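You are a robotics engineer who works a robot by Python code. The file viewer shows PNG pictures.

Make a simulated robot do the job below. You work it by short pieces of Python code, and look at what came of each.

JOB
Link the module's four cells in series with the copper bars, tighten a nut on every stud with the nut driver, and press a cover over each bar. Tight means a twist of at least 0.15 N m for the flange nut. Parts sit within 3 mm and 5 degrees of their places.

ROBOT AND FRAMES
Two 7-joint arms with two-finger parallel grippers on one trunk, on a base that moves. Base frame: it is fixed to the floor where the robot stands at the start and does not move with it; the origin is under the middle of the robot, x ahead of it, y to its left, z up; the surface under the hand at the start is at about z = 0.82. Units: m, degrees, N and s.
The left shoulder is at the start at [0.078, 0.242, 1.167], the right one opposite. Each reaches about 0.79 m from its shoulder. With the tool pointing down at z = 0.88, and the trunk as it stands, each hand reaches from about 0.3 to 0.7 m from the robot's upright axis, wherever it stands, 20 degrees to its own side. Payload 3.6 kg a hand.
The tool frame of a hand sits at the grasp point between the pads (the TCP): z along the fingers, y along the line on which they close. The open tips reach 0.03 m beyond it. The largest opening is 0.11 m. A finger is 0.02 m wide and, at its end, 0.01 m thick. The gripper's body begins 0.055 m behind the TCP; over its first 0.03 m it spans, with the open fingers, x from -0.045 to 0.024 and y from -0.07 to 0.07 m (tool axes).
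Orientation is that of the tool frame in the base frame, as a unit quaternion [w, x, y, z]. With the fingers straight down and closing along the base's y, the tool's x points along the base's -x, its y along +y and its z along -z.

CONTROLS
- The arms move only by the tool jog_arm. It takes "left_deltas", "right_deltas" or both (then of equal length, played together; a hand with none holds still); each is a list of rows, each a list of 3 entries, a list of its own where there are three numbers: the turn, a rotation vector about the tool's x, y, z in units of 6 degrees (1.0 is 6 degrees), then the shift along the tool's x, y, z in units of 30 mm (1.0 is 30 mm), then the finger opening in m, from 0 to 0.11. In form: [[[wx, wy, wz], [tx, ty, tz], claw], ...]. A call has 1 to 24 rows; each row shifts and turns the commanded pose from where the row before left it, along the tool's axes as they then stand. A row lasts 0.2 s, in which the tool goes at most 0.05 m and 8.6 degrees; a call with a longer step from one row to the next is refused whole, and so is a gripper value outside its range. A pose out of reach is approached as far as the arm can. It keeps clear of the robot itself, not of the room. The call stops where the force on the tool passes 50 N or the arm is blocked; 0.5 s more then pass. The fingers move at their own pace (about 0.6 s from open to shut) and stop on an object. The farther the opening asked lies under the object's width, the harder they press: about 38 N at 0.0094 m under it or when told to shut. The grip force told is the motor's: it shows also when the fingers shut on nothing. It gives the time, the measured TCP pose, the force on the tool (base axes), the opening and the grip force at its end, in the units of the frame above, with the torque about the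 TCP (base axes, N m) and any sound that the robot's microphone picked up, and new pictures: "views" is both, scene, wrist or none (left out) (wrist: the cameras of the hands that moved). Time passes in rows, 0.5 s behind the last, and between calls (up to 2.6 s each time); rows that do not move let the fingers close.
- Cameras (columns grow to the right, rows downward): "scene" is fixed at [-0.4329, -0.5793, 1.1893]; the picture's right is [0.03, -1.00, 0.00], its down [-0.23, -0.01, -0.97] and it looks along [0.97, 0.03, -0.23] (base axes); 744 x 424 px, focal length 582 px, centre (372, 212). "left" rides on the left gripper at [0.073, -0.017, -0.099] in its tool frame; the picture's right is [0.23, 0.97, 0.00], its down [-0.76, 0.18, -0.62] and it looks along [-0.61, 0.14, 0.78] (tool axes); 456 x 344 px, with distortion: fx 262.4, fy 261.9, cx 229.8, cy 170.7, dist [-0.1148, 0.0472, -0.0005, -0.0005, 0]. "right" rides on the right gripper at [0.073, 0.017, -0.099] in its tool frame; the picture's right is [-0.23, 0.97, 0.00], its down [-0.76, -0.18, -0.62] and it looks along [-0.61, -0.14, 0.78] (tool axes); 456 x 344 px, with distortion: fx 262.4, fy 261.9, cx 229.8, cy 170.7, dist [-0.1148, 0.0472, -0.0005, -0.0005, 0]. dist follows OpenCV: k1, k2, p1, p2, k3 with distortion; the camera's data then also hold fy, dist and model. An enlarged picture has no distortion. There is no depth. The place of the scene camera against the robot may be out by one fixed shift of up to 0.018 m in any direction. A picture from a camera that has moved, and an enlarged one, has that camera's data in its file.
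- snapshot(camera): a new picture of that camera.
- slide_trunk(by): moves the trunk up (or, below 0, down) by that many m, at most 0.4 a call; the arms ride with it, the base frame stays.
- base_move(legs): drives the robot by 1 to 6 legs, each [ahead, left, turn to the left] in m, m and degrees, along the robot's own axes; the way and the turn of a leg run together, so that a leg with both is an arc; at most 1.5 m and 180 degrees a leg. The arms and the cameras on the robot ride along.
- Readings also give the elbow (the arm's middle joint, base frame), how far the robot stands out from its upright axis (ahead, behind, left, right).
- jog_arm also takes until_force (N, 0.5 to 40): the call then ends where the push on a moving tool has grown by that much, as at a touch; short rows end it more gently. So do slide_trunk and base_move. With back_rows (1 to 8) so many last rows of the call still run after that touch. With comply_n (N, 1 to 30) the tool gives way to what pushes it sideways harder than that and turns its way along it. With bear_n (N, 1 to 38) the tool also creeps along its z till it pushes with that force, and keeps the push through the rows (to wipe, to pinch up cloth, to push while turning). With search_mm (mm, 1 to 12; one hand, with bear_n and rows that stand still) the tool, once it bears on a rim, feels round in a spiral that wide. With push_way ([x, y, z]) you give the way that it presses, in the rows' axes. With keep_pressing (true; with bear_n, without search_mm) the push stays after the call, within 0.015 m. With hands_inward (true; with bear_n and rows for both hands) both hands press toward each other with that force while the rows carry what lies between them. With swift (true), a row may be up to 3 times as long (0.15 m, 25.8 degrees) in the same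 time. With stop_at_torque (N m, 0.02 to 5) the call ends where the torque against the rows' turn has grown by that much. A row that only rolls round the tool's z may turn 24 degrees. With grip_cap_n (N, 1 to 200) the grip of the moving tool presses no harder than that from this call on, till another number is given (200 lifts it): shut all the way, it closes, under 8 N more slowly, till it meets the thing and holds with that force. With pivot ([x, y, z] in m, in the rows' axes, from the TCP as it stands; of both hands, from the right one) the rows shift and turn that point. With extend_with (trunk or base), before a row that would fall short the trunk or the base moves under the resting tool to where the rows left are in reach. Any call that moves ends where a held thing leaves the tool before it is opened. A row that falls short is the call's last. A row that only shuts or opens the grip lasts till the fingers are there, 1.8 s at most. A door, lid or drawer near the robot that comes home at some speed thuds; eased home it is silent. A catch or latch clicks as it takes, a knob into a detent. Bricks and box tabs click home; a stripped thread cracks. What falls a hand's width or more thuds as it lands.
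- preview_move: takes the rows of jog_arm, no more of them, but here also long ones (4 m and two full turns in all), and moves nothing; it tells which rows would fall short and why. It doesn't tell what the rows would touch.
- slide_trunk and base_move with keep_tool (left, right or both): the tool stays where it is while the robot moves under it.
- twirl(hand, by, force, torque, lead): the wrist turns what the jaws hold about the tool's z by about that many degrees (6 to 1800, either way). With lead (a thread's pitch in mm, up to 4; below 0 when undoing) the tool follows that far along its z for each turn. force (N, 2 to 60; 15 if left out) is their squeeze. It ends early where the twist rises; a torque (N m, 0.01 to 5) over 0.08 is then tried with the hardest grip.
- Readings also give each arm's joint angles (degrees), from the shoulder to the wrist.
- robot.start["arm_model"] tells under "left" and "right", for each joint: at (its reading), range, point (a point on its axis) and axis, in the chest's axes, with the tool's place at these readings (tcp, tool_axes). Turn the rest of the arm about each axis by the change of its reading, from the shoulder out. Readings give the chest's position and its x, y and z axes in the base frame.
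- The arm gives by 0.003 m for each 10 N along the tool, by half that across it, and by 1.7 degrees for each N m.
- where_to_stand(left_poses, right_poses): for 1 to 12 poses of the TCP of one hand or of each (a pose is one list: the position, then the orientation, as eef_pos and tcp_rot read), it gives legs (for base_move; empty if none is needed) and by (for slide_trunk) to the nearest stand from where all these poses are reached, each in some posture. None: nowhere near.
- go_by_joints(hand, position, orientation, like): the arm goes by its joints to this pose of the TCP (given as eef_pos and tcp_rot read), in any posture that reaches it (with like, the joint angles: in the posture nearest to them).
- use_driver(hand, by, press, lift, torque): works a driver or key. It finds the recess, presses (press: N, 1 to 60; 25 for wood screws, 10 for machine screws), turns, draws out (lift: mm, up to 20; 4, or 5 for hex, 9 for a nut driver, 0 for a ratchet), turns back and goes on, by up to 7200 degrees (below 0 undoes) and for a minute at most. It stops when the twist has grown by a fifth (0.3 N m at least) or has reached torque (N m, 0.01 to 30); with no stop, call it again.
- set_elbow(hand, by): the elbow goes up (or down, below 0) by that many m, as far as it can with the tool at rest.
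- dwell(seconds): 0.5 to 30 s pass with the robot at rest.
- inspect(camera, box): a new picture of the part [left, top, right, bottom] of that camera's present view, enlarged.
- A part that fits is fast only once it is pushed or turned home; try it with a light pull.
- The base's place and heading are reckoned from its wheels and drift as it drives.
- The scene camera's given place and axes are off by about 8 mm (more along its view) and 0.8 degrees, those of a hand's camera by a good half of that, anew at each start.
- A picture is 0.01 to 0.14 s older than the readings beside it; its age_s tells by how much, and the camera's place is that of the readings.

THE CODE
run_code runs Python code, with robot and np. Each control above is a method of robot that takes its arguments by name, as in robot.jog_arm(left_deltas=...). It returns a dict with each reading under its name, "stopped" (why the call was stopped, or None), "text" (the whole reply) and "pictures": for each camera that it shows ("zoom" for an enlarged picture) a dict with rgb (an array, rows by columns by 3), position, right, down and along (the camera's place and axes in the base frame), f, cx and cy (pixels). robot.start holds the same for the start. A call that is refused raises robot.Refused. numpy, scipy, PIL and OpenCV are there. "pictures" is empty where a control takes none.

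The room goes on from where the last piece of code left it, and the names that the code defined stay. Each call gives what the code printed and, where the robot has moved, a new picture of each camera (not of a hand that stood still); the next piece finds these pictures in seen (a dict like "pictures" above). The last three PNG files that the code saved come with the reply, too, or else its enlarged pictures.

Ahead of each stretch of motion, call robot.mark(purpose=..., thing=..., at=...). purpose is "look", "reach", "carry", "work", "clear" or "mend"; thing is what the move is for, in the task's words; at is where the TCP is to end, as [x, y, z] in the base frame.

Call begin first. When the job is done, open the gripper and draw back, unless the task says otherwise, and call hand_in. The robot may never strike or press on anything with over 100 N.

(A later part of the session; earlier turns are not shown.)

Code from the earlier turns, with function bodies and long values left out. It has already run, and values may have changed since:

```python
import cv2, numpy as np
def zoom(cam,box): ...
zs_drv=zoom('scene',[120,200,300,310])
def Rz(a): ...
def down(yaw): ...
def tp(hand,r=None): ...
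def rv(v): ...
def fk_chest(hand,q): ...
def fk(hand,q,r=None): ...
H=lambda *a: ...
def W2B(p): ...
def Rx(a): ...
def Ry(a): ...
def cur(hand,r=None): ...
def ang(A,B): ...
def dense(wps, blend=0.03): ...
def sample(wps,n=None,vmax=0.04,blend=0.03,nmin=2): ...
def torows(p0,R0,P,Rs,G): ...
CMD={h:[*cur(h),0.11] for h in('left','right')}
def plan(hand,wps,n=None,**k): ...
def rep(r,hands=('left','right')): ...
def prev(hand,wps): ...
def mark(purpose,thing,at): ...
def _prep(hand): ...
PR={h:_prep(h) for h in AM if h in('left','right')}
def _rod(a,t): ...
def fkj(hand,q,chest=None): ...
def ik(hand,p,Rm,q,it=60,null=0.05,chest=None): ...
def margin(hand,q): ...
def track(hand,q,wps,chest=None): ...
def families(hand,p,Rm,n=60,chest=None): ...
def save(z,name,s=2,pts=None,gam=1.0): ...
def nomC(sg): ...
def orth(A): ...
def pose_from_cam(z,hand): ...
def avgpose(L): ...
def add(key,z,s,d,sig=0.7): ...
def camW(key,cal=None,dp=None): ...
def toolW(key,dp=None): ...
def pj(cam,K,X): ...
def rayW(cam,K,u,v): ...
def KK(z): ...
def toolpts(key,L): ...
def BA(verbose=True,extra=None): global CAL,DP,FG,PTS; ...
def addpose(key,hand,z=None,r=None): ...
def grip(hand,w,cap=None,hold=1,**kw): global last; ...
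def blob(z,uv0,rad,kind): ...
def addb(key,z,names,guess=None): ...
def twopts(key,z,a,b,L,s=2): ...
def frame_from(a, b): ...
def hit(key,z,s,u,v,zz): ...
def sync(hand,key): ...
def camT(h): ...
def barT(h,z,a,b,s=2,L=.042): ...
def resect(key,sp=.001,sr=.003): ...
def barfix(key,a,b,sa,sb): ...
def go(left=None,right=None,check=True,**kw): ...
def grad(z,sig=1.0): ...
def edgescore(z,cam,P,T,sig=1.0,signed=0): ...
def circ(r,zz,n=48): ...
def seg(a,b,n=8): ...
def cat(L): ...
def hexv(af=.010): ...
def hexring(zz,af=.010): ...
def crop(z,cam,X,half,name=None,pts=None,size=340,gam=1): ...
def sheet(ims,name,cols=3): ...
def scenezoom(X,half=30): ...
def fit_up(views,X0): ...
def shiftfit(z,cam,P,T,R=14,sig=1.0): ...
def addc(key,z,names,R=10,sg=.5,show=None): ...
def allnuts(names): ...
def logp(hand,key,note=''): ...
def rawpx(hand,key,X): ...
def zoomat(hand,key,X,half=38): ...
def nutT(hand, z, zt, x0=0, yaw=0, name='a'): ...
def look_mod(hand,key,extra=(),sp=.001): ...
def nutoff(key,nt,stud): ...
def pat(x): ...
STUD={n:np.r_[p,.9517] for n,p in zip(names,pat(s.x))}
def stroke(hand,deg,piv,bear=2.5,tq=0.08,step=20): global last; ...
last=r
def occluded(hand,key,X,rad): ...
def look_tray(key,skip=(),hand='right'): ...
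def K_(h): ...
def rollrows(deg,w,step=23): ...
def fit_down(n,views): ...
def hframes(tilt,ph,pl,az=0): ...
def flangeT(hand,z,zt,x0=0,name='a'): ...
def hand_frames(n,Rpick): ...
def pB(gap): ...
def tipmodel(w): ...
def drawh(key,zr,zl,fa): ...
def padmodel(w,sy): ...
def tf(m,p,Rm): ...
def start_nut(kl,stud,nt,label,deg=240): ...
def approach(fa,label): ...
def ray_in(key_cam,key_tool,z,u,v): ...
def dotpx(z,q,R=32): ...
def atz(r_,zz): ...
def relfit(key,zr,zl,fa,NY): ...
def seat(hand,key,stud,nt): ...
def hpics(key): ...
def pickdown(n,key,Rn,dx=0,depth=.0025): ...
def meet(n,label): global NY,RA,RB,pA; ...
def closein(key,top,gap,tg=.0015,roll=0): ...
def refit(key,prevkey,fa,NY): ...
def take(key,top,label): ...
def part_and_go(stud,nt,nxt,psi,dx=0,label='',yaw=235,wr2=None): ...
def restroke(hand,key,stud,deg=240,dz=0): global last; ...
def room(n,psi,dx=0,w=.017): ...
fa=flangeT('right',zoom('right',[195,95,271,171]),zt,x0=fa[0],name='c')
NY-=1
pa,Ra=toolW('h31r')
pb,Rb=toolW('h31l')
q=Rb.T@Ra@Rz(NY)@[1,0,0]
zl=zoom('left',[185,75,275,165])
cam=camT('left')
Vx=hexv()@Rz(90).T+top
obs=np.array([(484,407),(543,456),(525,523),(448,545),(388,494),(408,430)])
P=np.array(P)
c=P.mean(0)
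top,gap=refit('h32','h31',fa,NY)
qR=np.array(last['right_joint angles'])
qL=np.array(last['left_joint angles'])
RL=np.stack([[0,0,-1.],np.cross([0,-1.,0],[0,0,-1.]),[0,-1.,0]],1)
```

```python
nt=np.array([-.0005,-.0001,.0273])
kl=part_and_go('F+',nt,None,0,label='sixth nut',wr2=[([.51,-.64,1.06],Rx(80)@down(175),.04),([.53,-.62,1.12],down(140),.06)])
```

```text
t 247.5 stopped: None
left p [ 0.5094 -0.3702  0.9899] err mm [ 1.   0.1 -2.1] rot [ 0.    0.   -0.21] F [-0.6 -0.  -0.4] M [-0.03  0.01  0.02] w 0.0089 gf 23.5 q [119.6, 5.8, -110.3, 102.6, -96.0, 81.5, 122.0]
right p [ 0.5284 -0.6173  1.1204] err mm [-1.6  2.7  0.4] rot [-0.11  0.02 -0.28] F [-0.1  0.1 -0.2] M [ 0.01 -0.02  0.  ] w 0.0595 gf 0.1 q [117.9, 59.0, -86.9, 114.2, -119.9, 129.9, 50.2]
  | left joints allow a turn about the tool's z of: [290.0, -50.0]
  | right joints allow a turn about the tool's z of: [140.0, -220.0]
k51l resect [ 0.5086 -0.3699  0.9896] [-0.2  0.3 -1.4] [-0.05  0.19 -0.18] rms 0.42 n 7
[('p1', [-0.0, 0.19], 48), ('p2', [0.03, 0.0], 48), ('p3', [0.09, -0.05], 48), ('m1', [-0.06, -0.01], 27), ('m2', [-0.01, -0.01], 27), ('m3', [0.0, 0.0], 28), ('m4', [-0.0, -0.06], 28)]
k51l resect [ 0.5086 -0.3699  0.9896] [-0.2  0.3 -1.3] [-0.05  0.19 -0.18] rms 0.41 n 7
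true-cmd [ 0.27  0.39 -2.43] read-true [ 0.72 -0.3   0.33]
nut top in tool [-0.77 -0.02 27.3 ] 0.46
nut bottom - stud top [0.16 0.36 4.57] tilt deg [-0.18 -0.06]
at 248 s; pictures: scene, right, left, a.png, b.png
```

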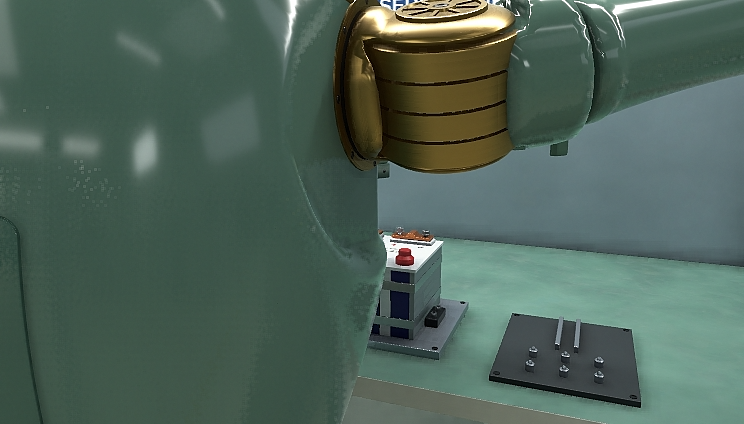

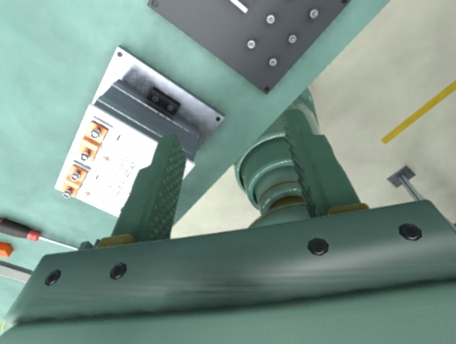

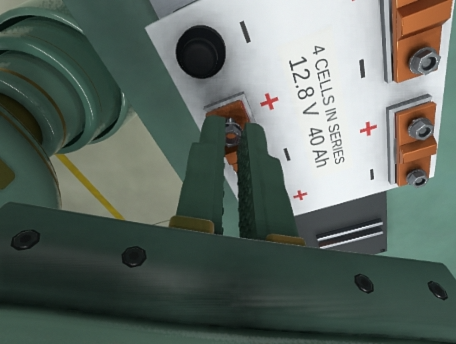

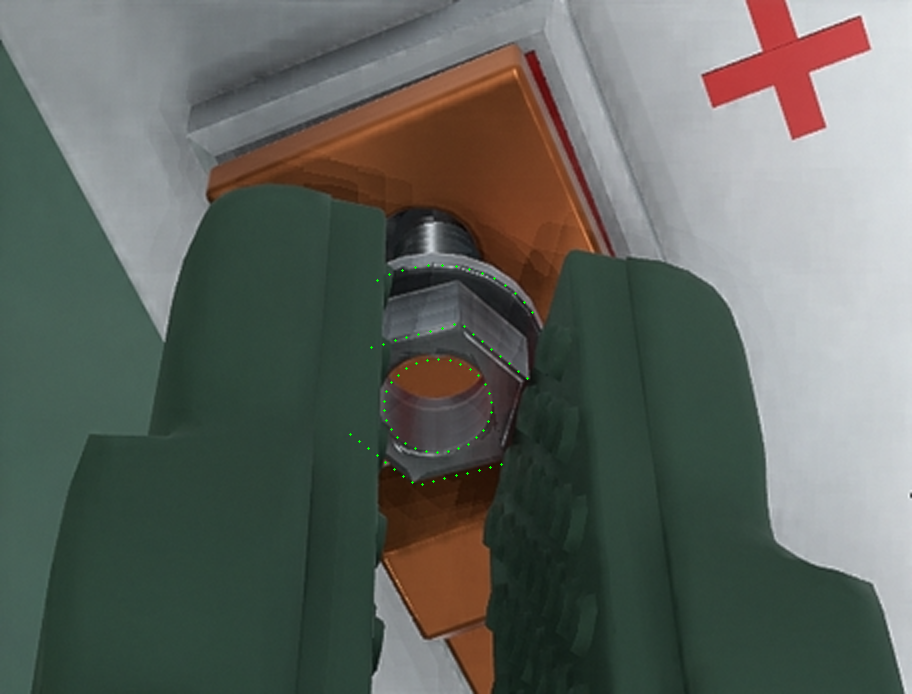

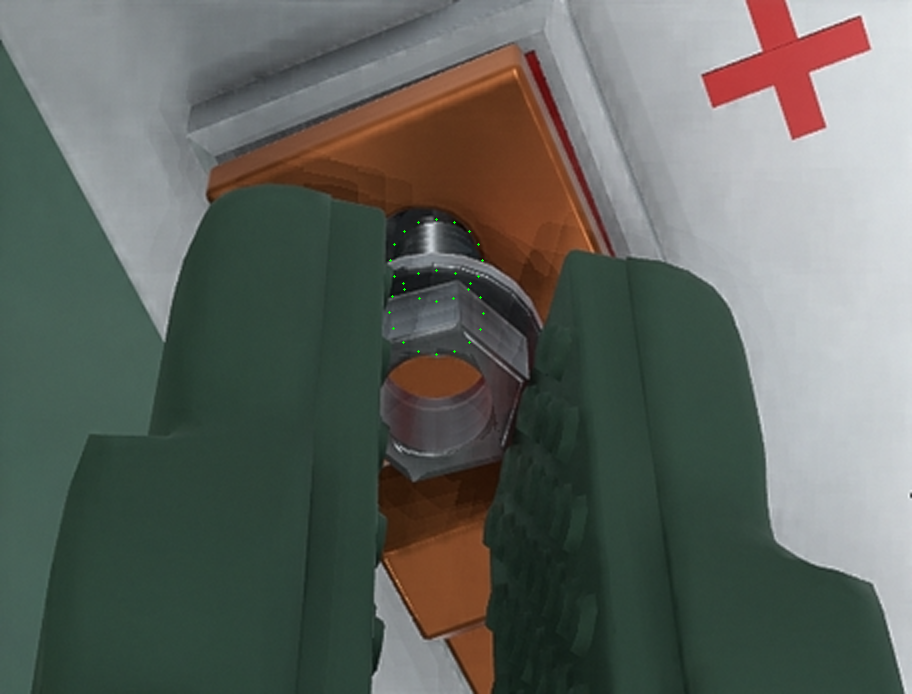

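```python
key,d,r=start_nut(kl,'F+',nt,'sixth nut',deg=240)
if d[2]<-.0022 and not r['stopped']:
    key=restroke('left',key,'F+')
    mark('clear','sixth nut',CMD['left'][0]+[0,0,.04])
    r=grip('left',0.019)
    save(zoom('left',[195,95,271,171]),'b')
```

```text
nut bottom - stud top [0.16 0.36 4.57] tilt deg [-0.18 -0.06]
t 248.3 stopped: None
left p [ 0.508  -0.3688  0.987 ] err mm [-0.4  1.4  0.8] rot [-0.02 -0.16 -0.09] F [0.4 0.1 1.3] M [0.01 0.   0.  ] w 0.0089 gf 23.3 q [119.3, 5.8, -110.5, 102.7, -96.3, 81.2, 122.2]
  | left joints allow a turn about the tool's z of: [290.0, -50.0]
k52l resect [ 0.5084 -0.3697  0.9865] [ 0.2 -0.2 -0.1] [-0.09  0.17 -0.1 ] rms 0.44 n 6
[('p1', [-0.01, 0.2], 48), ('p2', [0.01, 0.02], 48), ('p3', [0.08, -0.06], 48), ('m1', [-0.04, -0.01], 27), ('m2', [0.03, -0.0], 27), ('m3', [-0.0, 0.0], 28), ('m4', [-0.0, -0.06], 28)]
k52l resect [ 0.5084 -0.3697  0.9865] [ 0.2 -0.2 -0.1] [-0.09  0.17 -0.1 ] rms 0.41 n 7
true-cmd [0.06 0.61 0.32] read-true [-0.47  0.81  0.48]
nut bottom - stud top [-0.01  0.53  1.52] tilt deg [-0.11 -0.12]
t 250.1 stopped: stopped in row 6 (left hand): the force on the tool changed by as much as was asked; the commanded pose now lies on the row's line, as far along as the tool got
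left p [ 0.5088 -0.3693  0.9846] err mm [0.3 0.7 3.6] rot [ 0.12 -0.11  0.03] F [-1.6 -0.   0. ] M [0.   0.05 0.02] w 0.0089 gf 23.3 q [118.9, 5.7, -110.7, 102.5, -96.5, 80.9, 122.2]
  | left joints allow a turn about the tool's z of: [290.0, -50.0]
  | stopped in row 6 (left hand): the force on the tool changed by as much as was asked; the commanded pose now lies on the row's line, as far along as the tool got
k53l resect [ 0.509  -0.3697  0.9833] [ 0.1 -0.3 -0.9] [-0.09  0.2  -0.07] rms 0.42 n 6
[('p1', [-0.03, 0.19], 48), ('p2', [0.01, 0.01], 48), ('p3', [0.08, -0.06], 48), ('m1', [-0.04, -0.01], 27), ('m3', [0.01, -0.0], 28), ('m4', [-0.0, -0.05], 28)]
k53l resect [ 0.509  -0.3697  0.9833] [ 0.1 -0.3 -0.9] [-0.09  0.2  -0.07] rms 0.42 n 6
true-cmd [ 0.2  -0.4  -1.31] read-true [-0.2   0.4   1.31]
nut bottom - stud top [ 0.46  0.48 -1.71] tilt deg [-0.19 -0.12]
t 253.2 stopped: None
left p [ 0.5075 -0.3718  0.9826] err mm [-0.6 -1.8 -0.7] rot [ 0.02 -0.32 -0.18] F [-1.8 -2.7  2.9] M [-0.06  0.06 -0.02] w 0.0089 gf 22.8 q [121.7, 4.4, -113.6, 102.9, -92.6, 76.7, -117.1]
  | left joints allow a turn about the tool's z of: [50.0, -290.0]
k54l resect [ 0.507  -0.3704  0.9827] [-0.8  0.1  0.3] [-0.06 -0.08 -0.13] rms 0.35 n 4
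[('p1', [-0.03, -0.02], 48), ('p3', [-0.04, 0.02], 48), ('m2', [0.08, -0.04], 28), ('m4', [-0.02, 0.08], 29)]
k54l resect [ 0.507  -0.3704  0.9827] [-0.8  0.   0.3] [-0.06 -0.08 -0.13] rms 0.35 n 4
true-cmd [-1.06 -0.45  0.12] read-true [ 0.44 -1.4  -0.12]
nut bottom - stud top [-0.45 -0.   -2.28] tilt deg [ 0.05 -0.17]
nut top in tool [-0.72 -0.14 27.3 ] 0.59
t 257.1 stopped: None
left p [ 0.5086 -0.3705  0.9831] err mm [0.6 0.1 0.4] rot [ 0.38 -0.22  0.53] F [ 0.2 -0.3  0.1] M [-0.01 -0.   -0.03] w 0.0175 gf 0.1 q [116.5, 6.0, -108.8, 102.3, -99.9, 83.9, 122.3]
  | left joints allow a turn about the tool's z of: [290.0, -50.0]
k55l resect [ 0.5088 -0.3706  0.9813] [ 0.4 -0.3 -1.4] [0.12 0.12 0.19] rms 0.36 n 5
[('p2', [0.03, 0.07], 48), ('p3', [0.05, -0.05], 48), ('m1', [-0.01, -0.0], 27), ('m3', [-0.01, 0.0], 28), ('m4', [-0.04, -0.07], 28)]
k55l resect [ 0.5088 -0.3706  0.9813] [ 0.4 -0.3 -1.4] [0.12 0.12 0.19] rms 0.35 n 5
true-cmd [ 0.82 -0.01 -1.44] read-true [-0.19  0.1   1.82]
t 258.1 stopped: None
left p [ 0.5085 -0.3693  0.9811] err mm [-0.3  1.3 -0.2] rot [-0.31 -0.14  0.04] F [-1.  -0.2 -0.1] M [ 0.04  0.09 -0.01] w 0.0093 gf 21.5 q [116.4, 6.3, -108.7, 102.5, -99.9, 83.6, 122.3]
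  | left joints allow a turn about the tool's z of: [290.0, -50.0]
k56l resect [ 0.5089 -0.3697  0.9809] [ 0.2  0.2 -0.4] [-0.13  0.19 -0.03] rms 0.46 n 6
[('p1', [-0.05, 0.2], 48), ('p2', [0.02, 0.01], 48), ('p3', [0.08, -0.04], 48), ('m1', [-0.05, -0.02], 27), ('m3', [0.02, -0.01], 28), ('m4', [-0.01, -0.04], 28)]
k56l resect [ 0.5089 -0.3697  0.9809] [ 0.2  0.2 -0.4] [-0.13  0.19 -0.03] rms 0.46 n 6
true-cmd [ 0.06  0.9  -0.42] read-true [-0.36  0.44  0.24]
t 261.2 stopped: None
left p [ 0.5061 -0.3696  0.9813] err mm [-0.9  0.7  0.4] rot [ 0.16 -0.48 -0.04] F [-1.7 -0.   0.7] M [-0.02  0.03  0.04] w 0.0093 gf 21.2 q [121.1, 4.3, -113.6, 102.9, -93.4, 76.9, -116.4]
  | left joints allow a turn about the tool's z of: [50.0, -290.0]
k57l resect [ 0.5068 -0.3703  0.9805] [ 0.1 -0.4 -0.3] [-0.04 -0.03 -0.05] rms 0.37 n 4
[('p1', [-0.08, -0.01], 48), ('p3', [-0.04, 0.05], 48), ('m2', [0.09, -0.03], 28), ('m4', [0.02, 0.03], 29)]
k57l resect [ 0.5068 -0.3703  0.9805] [ 0.1 -0.4 -0.3] [-0.04 -0.03 -0.05] rms 0.37 n 4
true-cmd [-0.21 -0.05 -0.78] read-true [-0.65  0.72  0.78]
sank mm 0.34 tcp z 0.9805202518149219
t 261.5 stopped: None
left p [ 0.508  -0.3697  0.9802] err mm [ 1.3  0.6 -0.3] rot [ 0.   -0.07 -0.08] F [0.8 0.3 0.5] M [0.04 0.04 0.01] w 0.0192 gf 0.0 q [121.0, 4.3, -113.6, 102.8, -93.4, 76.9, -116.5]
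  | left joints allow a turn about the tool's z of: [50.0, -290.0]
at 262 s; pictures: scene, left, a.png, c.png, b.png
```

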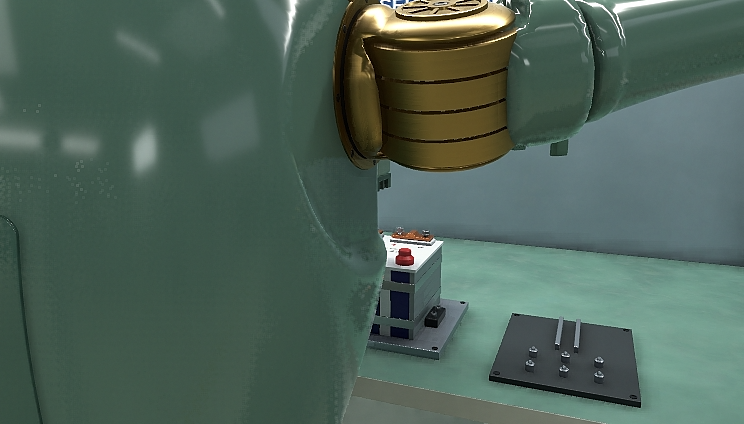

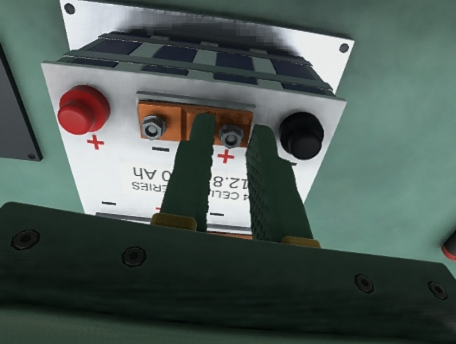

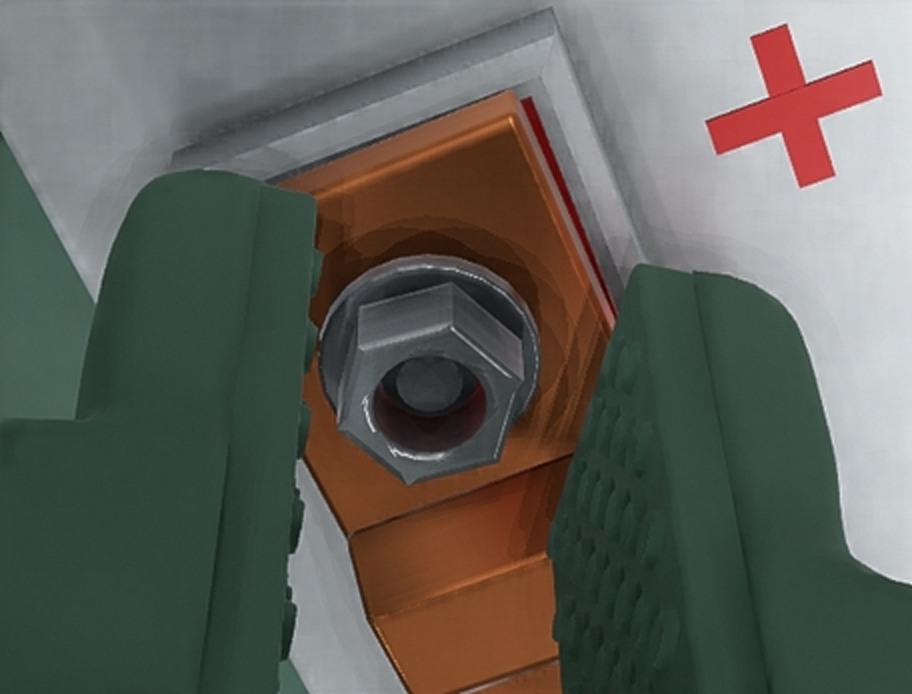

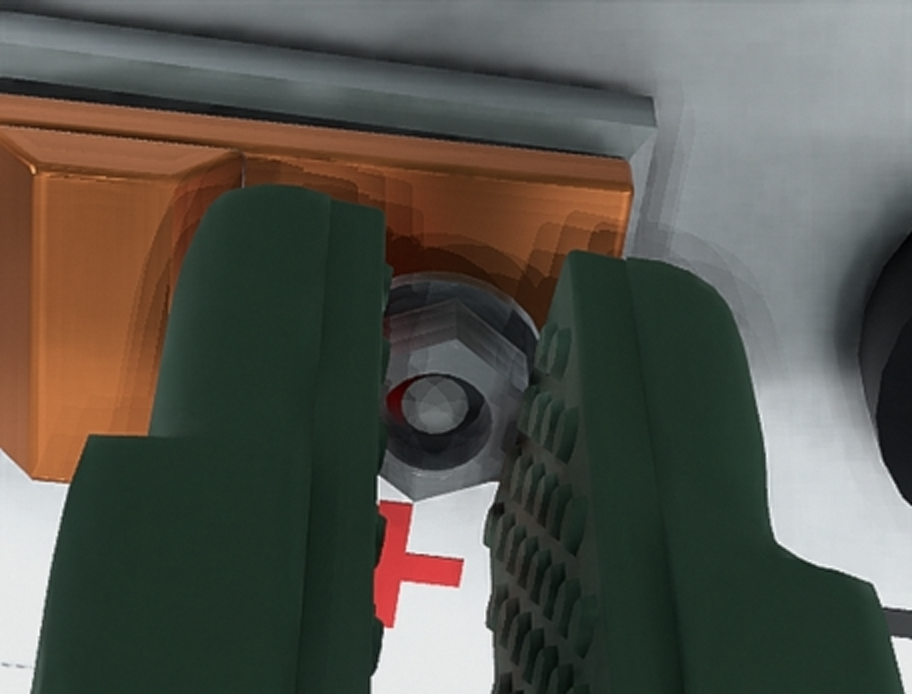

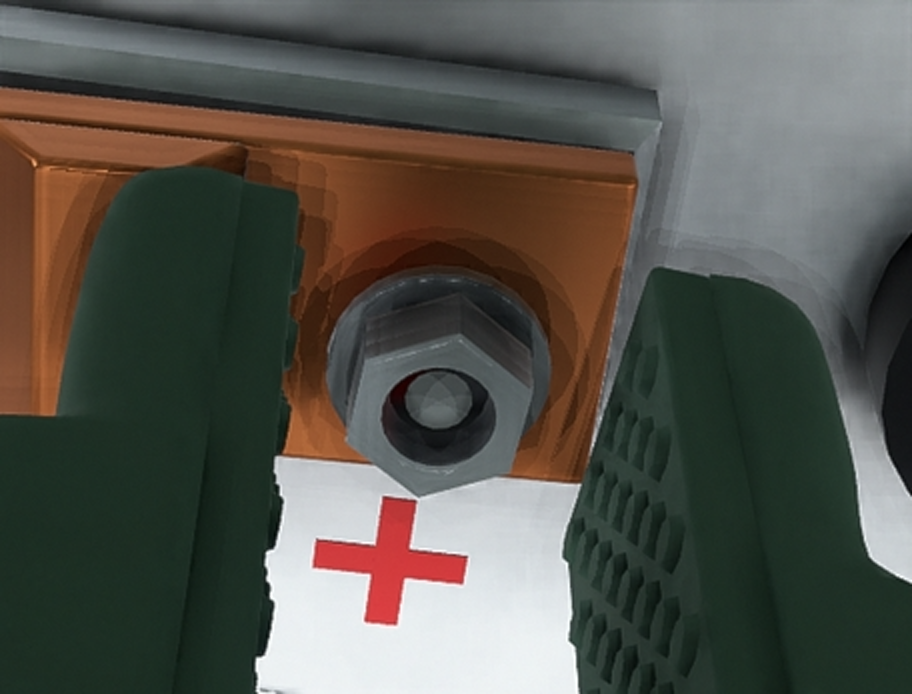

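```python
for nm,(u,v),zz in(('socket',(108,341),.8275),('front of handle',(268,252),.835),('hole',(375,167),.848),('c1 corner',(123,214),.82)):
    print(nm,hit('scene',zs_drv,1,u,v,zz))
mark('reach','nut driver',[.67,.03,.86])
p0=CMD['left'][0]
r=go(left=[(p0+[0,0,.05],None),([.58,-.18,1.05],down(90),.07),([.70,.03,1.00],down(183),.07)],blend=.03,hold=1)
P_l=zoom('left',[130,0,330,230]);addpose('Pl','left',P_l);save(P_l,'a')
```

```text
socket [0.527  0.0233 0.8275]
front of handle [0.639  0.0237 0.835 ]
hole [0.7478 0.0381 0.848 ]
c1 corner [0.7036 0.1703 0.82  ]
t 268.6 stopped: None
left p [0.7006 0.0307 1.001 ] err mm [0.6 0.7 1. ] rot [-0.13  0.09  0.03] F [-0.4 -0.7  1.2] M [0.02 0.02 0.04] w 0.0695 gf 0.1 q [121.2, 43.2, -126.1, 68.7, -94.8, 92.5, -6.1]
  | left joints allow a turn about the tool's z of: [160.0, -180.0]
at 269 s; pictures: scene, left, a.png
```

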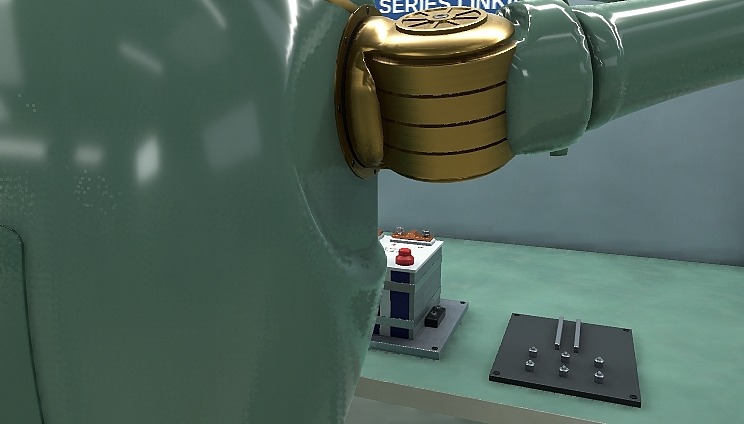

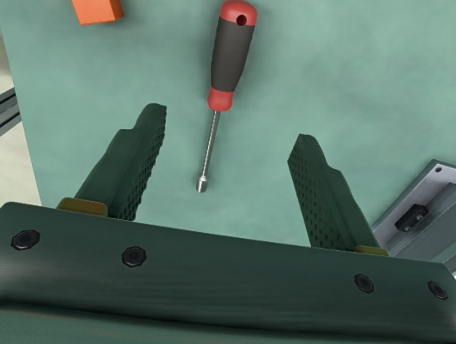

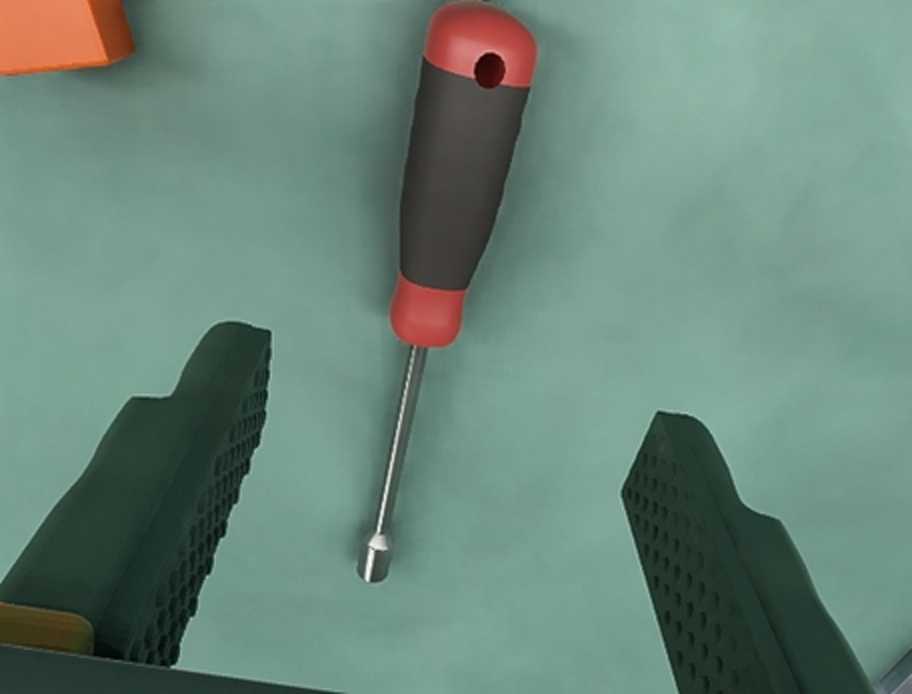

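```python
def plane(key,z,s,a,b):
    cam=camW(key);o,d1=rayW(cam,KK(z),(a[0]+.5)/s,(a[1]+.5)/s);o,d2=rayW(cam,KK(z),(b[0]+.5)/s,(b[1]+.5)/s);n=np.cross(d1,d2);return o,n/np.linalg.norm(n)
o1,n1=plane('Pl',P_l,2,(476,73),(373,568));o2,n2=plane('scene',zs_drv,1,(268,252),(108,341))
ax=np.cross(n1,n2);ax/=np.linalg.norm(ax);ax*=np.sign(ax[0])
o,d=rayW(camW('scene'),KK(zs_drv),108.5,341.5);tipW=o+d*((o1-o)@n1)/(d@n1)
print('tip',tipW,'axis',ax,np.degrees(np.arcsin(ax[2])),np.degrees(np.arctan2(ax[1],ax[0])))
def along(key,z,s,u,v,p0,ax):
    o,d=rayW(camW(key),KK(z),(u+.5)/s,(v+.5)/s);n=np.cross(d,ax);n/=np.linalg.norm(n)
    A=np.array([[d@d,-d@ax],[d@ax,-1]]);t=np.linalg.solve(A,[(p0-o)@d,(p0-o)@ax]);return round(t[1]*1000,1),round(((p0-o)@n)*1000,1)
for u,v in[(357,574),(386,580),(365,545),(391,550),(413,347),(427,349),(391,318),(462,328),(399,275),(466,290),(400,215),(499,215),(405,150),(515,150),(423,58),(529,88),(428,30),(538,55),(484,1),(489,70)]:
    print((u,v),along('Pl',P_l,2,u,v,tipW,ax))
P_l2=zoom('left',[190,0,280,125]);save(P_l2,'a',gam=.7)
```

```text
tip [0.5265 0.0228 0.8278] axis [0.9976 0.0598 0.0345] 1.9744203371586455 3.4291263448714204
(357, 574) (np.float64(-2.2), np.float64(6.9))
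(386, 580) (np.float64(-2.3), np.float64(-7.2))
(365, 545) (np.float64(17.2), np.float64(5.7))
(391, 550) (np.float64(17.4), np.float64(-6.4))
(413, 347) (np.float64(120.5), np.float64(2.2))
(427, 349) (np.float64(121.0), np.float64(-3.1))
(391, 318) (np.float64(130.2), np.float64(12.1))
(462, 328) (np.float64(132.7), np.float64(-14.0))
(399, 275) (np.float64(146.7), np.float64(12.0))
(466, 290) (np.float64(147.1), np.float64(-12.2))
(400, 215) (np.float64(167.2), np.float64(15.1))
(499, 215) (np.float64(175.0), np.float64(-17.0))
(405, 150) (np.float64(187.4), np.float64(17.0))
(515, 150) (np.float64(195.3), np.float64(-16.9))
(423, 58) (np.float64(213.3), np.float64(16.2))
(529, 88) (np.float64(212.8), np.float64(-16.4))
(428, 30) (np.float64(220.5), np.float64(16.1))
(538, 55) (np.float64(221.6), np.float64(-16.6))
(484, 1) (np.float64(230.7), np.float64(1.9))
(489, 70) (np.float64(214.5), np.float64(-3.6))
at 269 s; pictures: a.png
```

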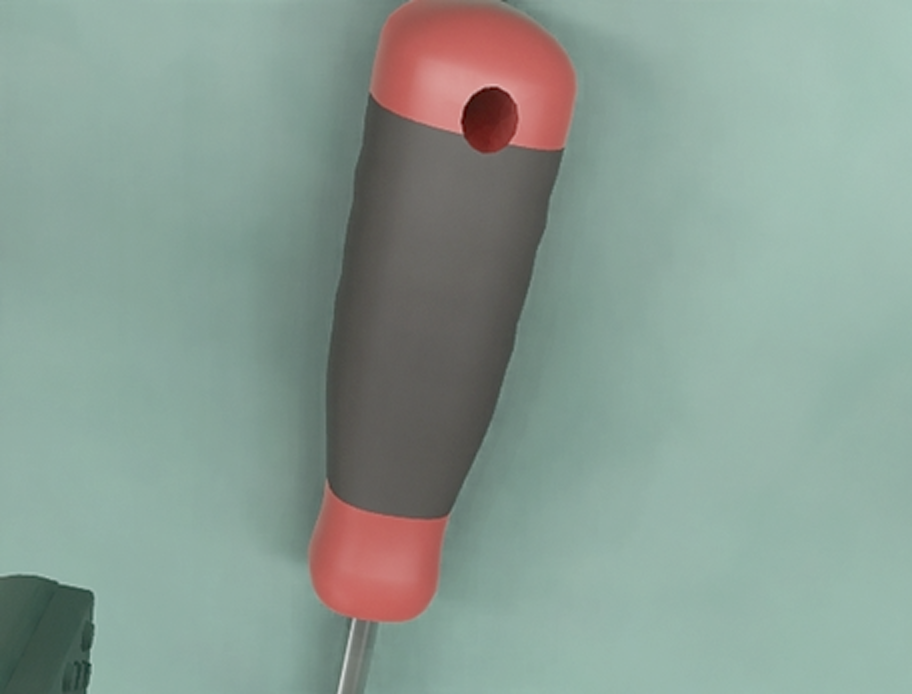

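```python
import inspect as _i
print(last['text'])
print(PR['left'][5],PR['right'][5])
save(P_l,'a',1) if 'P_l' in globals() else None
save(seen['left'],'b',2) if 'left' in seen else None
save(robot.snapshot(camera='scene')['pictures']['scene'],'c',2)
```

```text
t: 268.6
left_eef_pos: [0.6728, -0.1979, 1.001]
left_tcp_rot: [0.001, 0.99, -0.138, -0.001]
left_wrist_force: [-0.6, -0.5, 1.2]
left_moment: [0.02, 0.01, 0.04]
left_grip_width: 0.0695
left_finger_force: 0.1
left_joint angles: [121.2, 43.2, -126.1, 68.7, -94.8, 92.5, -6.1]
left_elbow: [0.4313, -0.0472, 1.2433]
right_eef_pos: [0.3, -0.7551, 1.1204]
right_tcp_rot: [0.001, 0.87, -0.493, 0.0]
right_wrist_force: [-0.1, 0.2, 0.6]
right_moment: [-0.02, 0.01, 0.01]
right_grip_width: 0.0595
right_finger_force: 0.0
right_joint angles: [119.3, 58.9, -87.0, 114.2, -119.5, 130.6, 49.7]
right_elbow: [0.0632, -0.9051, 1.2354]
left joints allow a turn about the tool's z of: [160.0, -180.0]
trunk travel left (down, up): [-0.285, 0.478]
robot x, y, heading: [-0.0085, -0.353, -19.3]
stands out: [0.688, 0.301, 0.513, 0.56]
chest position: [0.0467, -0.3743, 1.1707]
chest axes: [[0.93, -0.3299, -0.162], [0.3343, 0.9425, -0.0001], [0.1527, -0.0541, 0.9868]]
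[[ -66.  170.]
 [ -23.  147.]
 [-147.  147.]
 [   2.  144.]
 [-164.  164.]
 [-164.  164.]
 [-172.  172.]] [[ -66.  170.]
 [ -23.  147.]
 [-147.  147.]
 [   2.  144.]
 [-164.  164.]
 [-164.  164.]
 [-172.  172.]]
at 269 s; pictures: a.png, b.png, c.png
```

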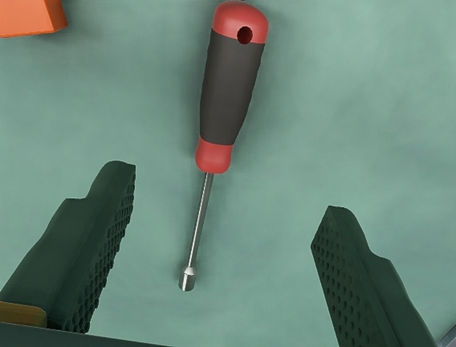

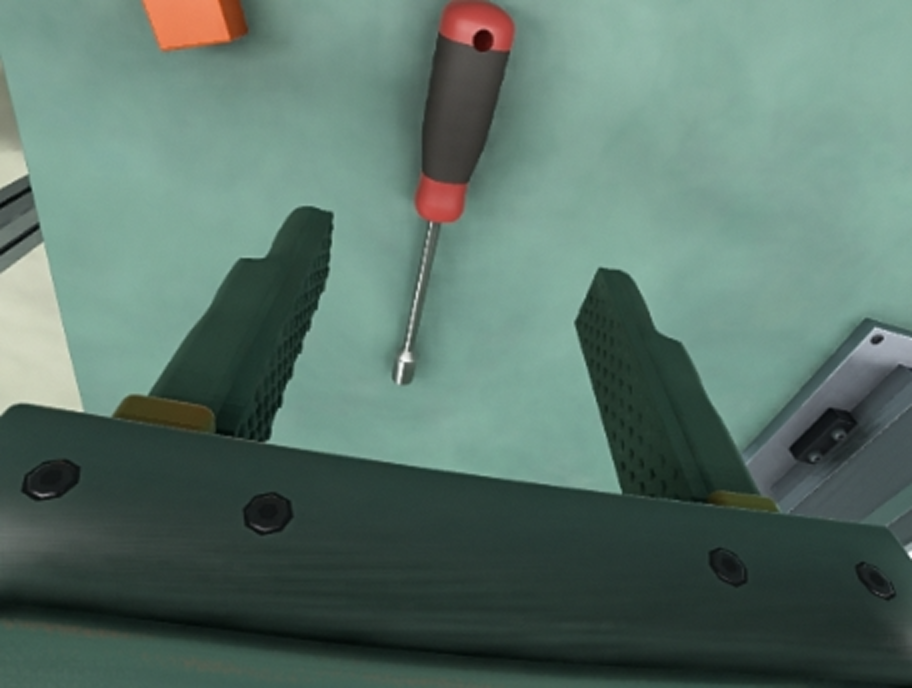

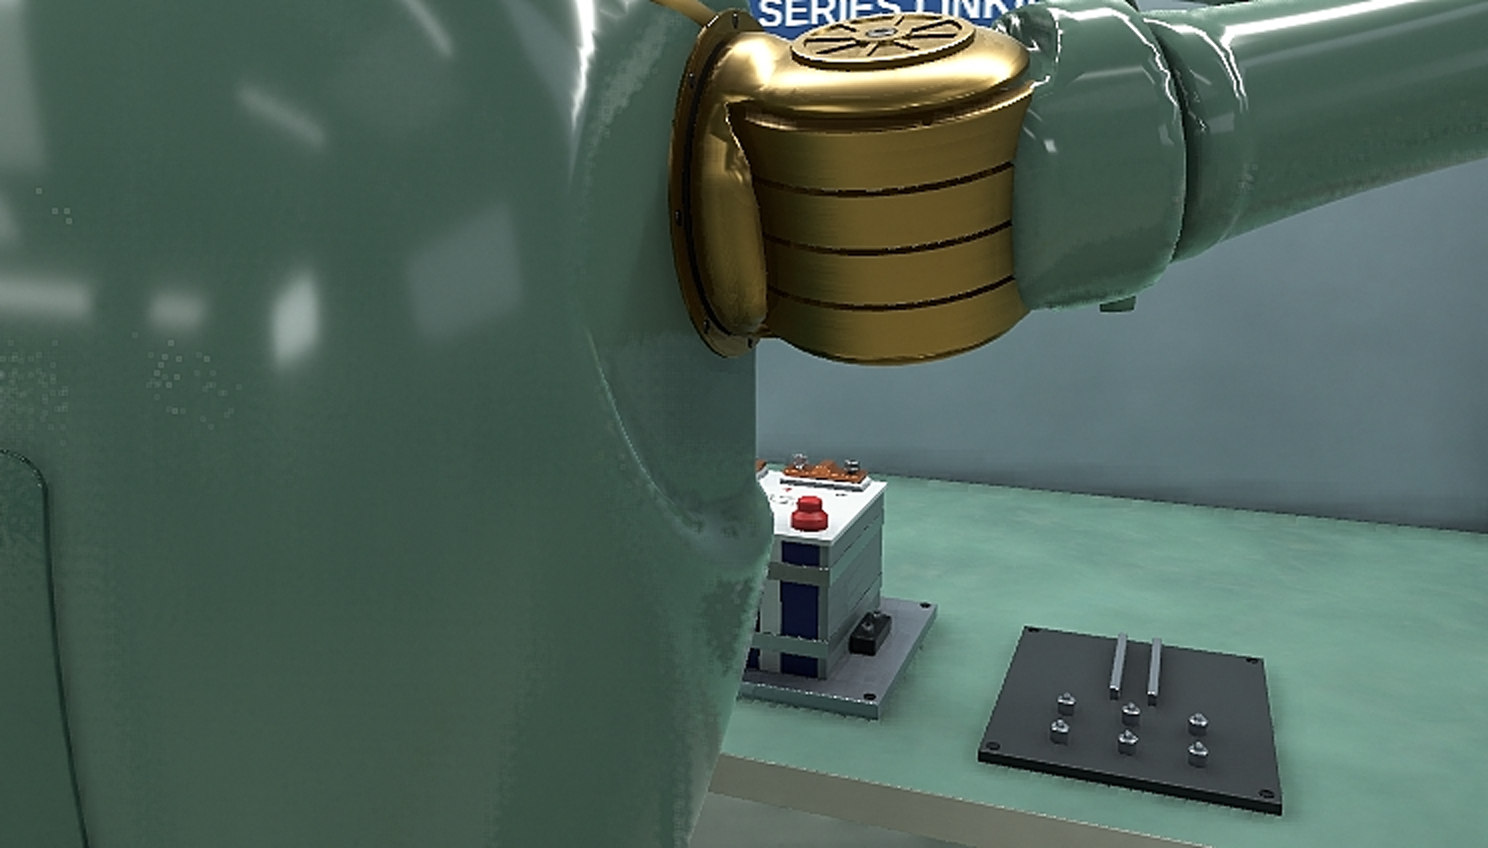

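```python
print(tipW,ax)
DRV0=(tipW.copy(),ax.copy())
ql=np.array(last['left_joint angles']);qr=np.array(last['right_joint angles'])
Rg=down(183.4)@Ry(2.6)
print(Rg[:,0])
pg=tipW+0.140*ax; pg[2]=0.854; print(pg)
for hv,hu,yawl in[(-0.25,0.56,0),(-0.25,0.56,20),(-0.27,0.56,20),(-0.25,0.60,20),(-0.25,0.56,35)]:
    RH=Rz(yawl)@RL@Rz(180)
    H=np.array([hu,hv,1.11])
    pl=H-RH[:,2]*0.02
    w=track('left',ql,[(CMD['left'][0],CMD['left'][1]),(pg,Rg),(pg+[0,0,0.1],Rg),(pl,RH),(pl-RH[:,2]*.1,RH)])
    print(hv,hu,yawl,'L',round(w[0],4),round(w[1]),w[2][-2:])
    for yr in (180+yawl,90+yawl):
        w=track('right',qr,[(CMD['right'][0],CMD['right'][1]),(H+[0,0,0.14],down(yr)),(H+[0,0,0.052],down(yr))])
        print('   R',yr,round(w[0],4),round(w[1]),w[2])
```

```text
[0.5265 0.0228 0.8278] [0.9976 0.0598 0.0345]
[0.9972 0.0592 0.0454]
[0.6662 0.0312 0.854 ]
-0.25 0.56 0 L 0.0 28 [(array([ 59.,  57., -51., 113., -43.,  51., -87.]), array([0.35, 0.15, 1.06])), (array([  51.,   67.,  -41.,  106.,  -39.,   70., -100.]), array([0.3 , 0.18, 1.08]))]
   R 180 0.0 10 [(array([140., -13., -99.,  48., -94., 129.,  16.]), array([ 0.41, -0.48,  1.36])), (array([130.,  -7., -97.,  66., -96., 114.,  34.]), array([ 0.45, -0.51,  1.32]))]
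   R 90 0.0 10 [(array([140., -13., -99.,  48., -95., 129., 106.]), array([ 0.41, -0.49,  1.36])), (array([130.,  -7., -96.,  66., -96., 114., 124.]), array([ 0.45, -0.52,  1.32]))]
-0.25 0.56 20 L 0.0 13 [(array([ 55.,  65., -51., 129., -54.,  17., -58.]), array([0.31, 0.17, 1.07])), (array([  7.,  79.,  -4., 130., -26.,  34., -93.]), array([0.22, 0.21, 1.1 ]))]
   R 200 0.0 10 [(array([140., -13., -99.,  48., -94., 129.,  -4.]), array([ 0.41, -0.48,  1.36])), (array([130.,  -7., -97.,  66., -95., 114.,  14.]), array([ 0.45, -0.51,  1.32]))]
   R 110 0.0 10 [(array([140., -13., -99.,  48., -95., 129.,  86.]), array([ 0.41, -0.49,  1.36])), (array([130.,  -7., -96.,  66., -96., 114., 104.]), array([ 0.45, -0.51,  1.32]))]
-0.27 0.56 20 L 0.0 12 [(array([ 60.,  62., -57., 130., -65.,  14., -46.]), array([0.33, 0.17, 1.07])), (array([ 16.,  75., -12., 132., -35.,  31., -83.]), array([0.23, 0.2 , 1.08]))]
   R 200 0.0 15 [(array([140.,  -8., -99.,  55., -94., 127.,  -2.]), array([ 0.42, -0.51,  1.36])), (array([130.,  -3., -97.,  71., -95., 113.,  15.]), array([ 0.45, -0.54,  1.32]))]
   R 110 0.0 15 [(array([140.,  -8., -98.,  55., -94., 127.,  88.]), array([ 0.42, -0.51,  1.36])), (array([130.,  -3., -96.,  71., -96., 113., 105.]), array([ 0.45, -0.54,  1.32]))]
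-0.25 0.6 20 L 0.0 21 [(array([ 57.,  59., -51., 121., -55.,  23., -62.]), array([0.34, 0.16, 1.06])), (array([ 30.,  73., -23., 122., -36.,  38., -86.]), array([0.25, 0.2 , 1.08]))]
   R 200 0.0 0 [(array([ 137.,  -23., -107.,   25., -100.,  139.,  -24.]), array([ 0.41, -0.44,  1.33])), (array([128., -12., -99.,  53., -98., 118.,   3.]), array([ 0.45, -0.49,  1.31]))]
   R 110 0.0 0 [(array([ 137.,  -23., -107.,   25., -100.,  139.,   66.]), array([ 0.41, -0.44,  1.33])), (array([128., -12., -99.,  53., -99., 118.,  93.]), array([ 0.45, -0.49,  1.31]))]
-0.25 0.56 35 L 0.0308 0 [(array([  36.,   57.,  -32.,  140., -140.,   27.,   14.]), array([0.29, 0.15, 1.01])), (array([ -51.,   83.,   46.,  144., -129.,   -6.,   28.]), array([0.19, 0.21, 1.14]))]
   R 215 0.0 10 [(array([140., -13., -99.,  48., -94., 129., -19.]), array([ 0.41, -0.48,  1.36])), (array([130.,  -7., -97.,  66., -95., 114.,  -1.]), array([ 0.45, -0.51,  1.32]))]
   R 125 0.0 10 [(array([140., -13., -99.,  48., -95., 129.,  71.]), array([ 0.41, -0.49,  1.36])), (array([130.,  -7., -97.,  66., -96., 114.,  89.]), array([ 0.45, -0.51,  1.32]))]
at 269 s; pictures: none, as the robot has not moved
```

```python
mark('reach','nut driver',pg)
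r=go(left=[(pg+[0,0,0.06],Rg,0.055),(pg+[0,0,0.001],Rg,0.055)],vmax=0.035)
z=zoom('left',[100,20,356,214]);addpose('Dg','left',z);Dg=z
pts=pj(camW('Dg'),KK(z),[tipW+ax*s for s in (0,0.018,0.12,0.147,0.2)])
save(z,'a',2,pts)
```

```text
t 270.5 stopped: None
left p [0.6671 0.0334 0.8556] err mm [1.  2.2 0.6] rot [0.2  0.21 0.1 ] F [0.6 0.2 1. ] M [-0.02 -0.01  0.  ] w 0.0546 gf 0.0 q [105.4, 48.9, -124.1, 77.9, -99.9, 70.7, 10.3]
  | left joints allow a turn about the tool's z of: [180.0, -160.0]
at 270 s; pictures: scene, left, a.png
```

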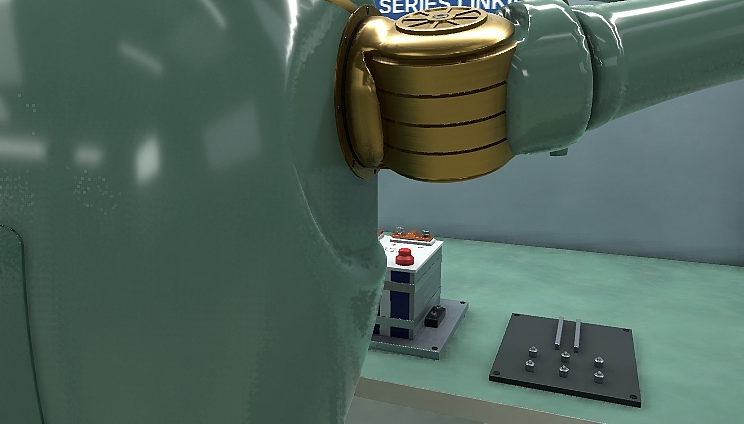

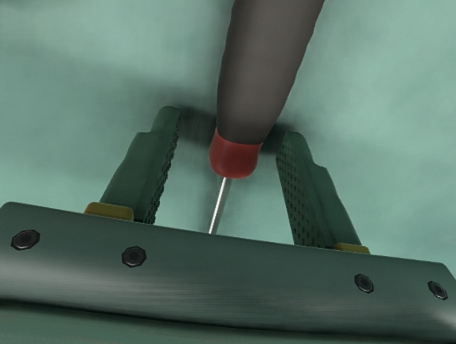

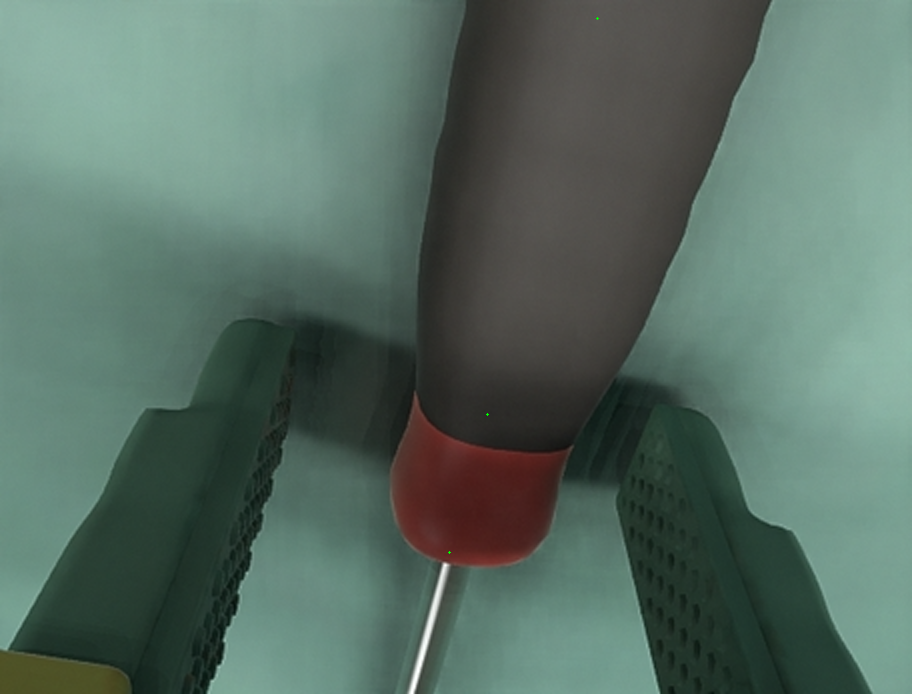

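```python
pg2=pg+[0,-0.0018,0.0]
r=go(left=[(pg2,Rg,0.04)],check=False,grip_cap_n=200)
r=grip('left',0.0,cap=200)
z=zoom('left',[100,20,356,214]);addpose('Dg2','left',z);Dg2=z
save(z,'a',2)
```

```text
t 271.3 stopped: None
left p [0.6645 0.0315 0.8552] err mm [-1.7  2.1  1.2] rot [ 0.27 -0.12 -0.01] F [ 0.  -0.1  1.1] M [ 0.01 -0.03  0.  ] w 0.04 gf 0.0 q [105.8, 48.4, -125.7, 78.7, -99.4, 69.0, 12.0]
  | left joints allow a turn about the tool's z of: [180.0, -160.0]
t 271.8 stopped: None
left p [0.6663 0.0315 0.8545] err mm [0.2 2.1 0.5] rot [ 0.27 -0.12 -0.01] F [-0.8 -0.2  0.4] M [-0.02 -0.02 -0.01] w 0.0264 gf 38.4 q [105.8, 48.4, -125.6, 78.5, -99.4, 69.1, 11.8]
  | left joints allow a turn about the tool's z of: [180.0, -160.0]
at 272 s; pictures: scene, left, a.png
```

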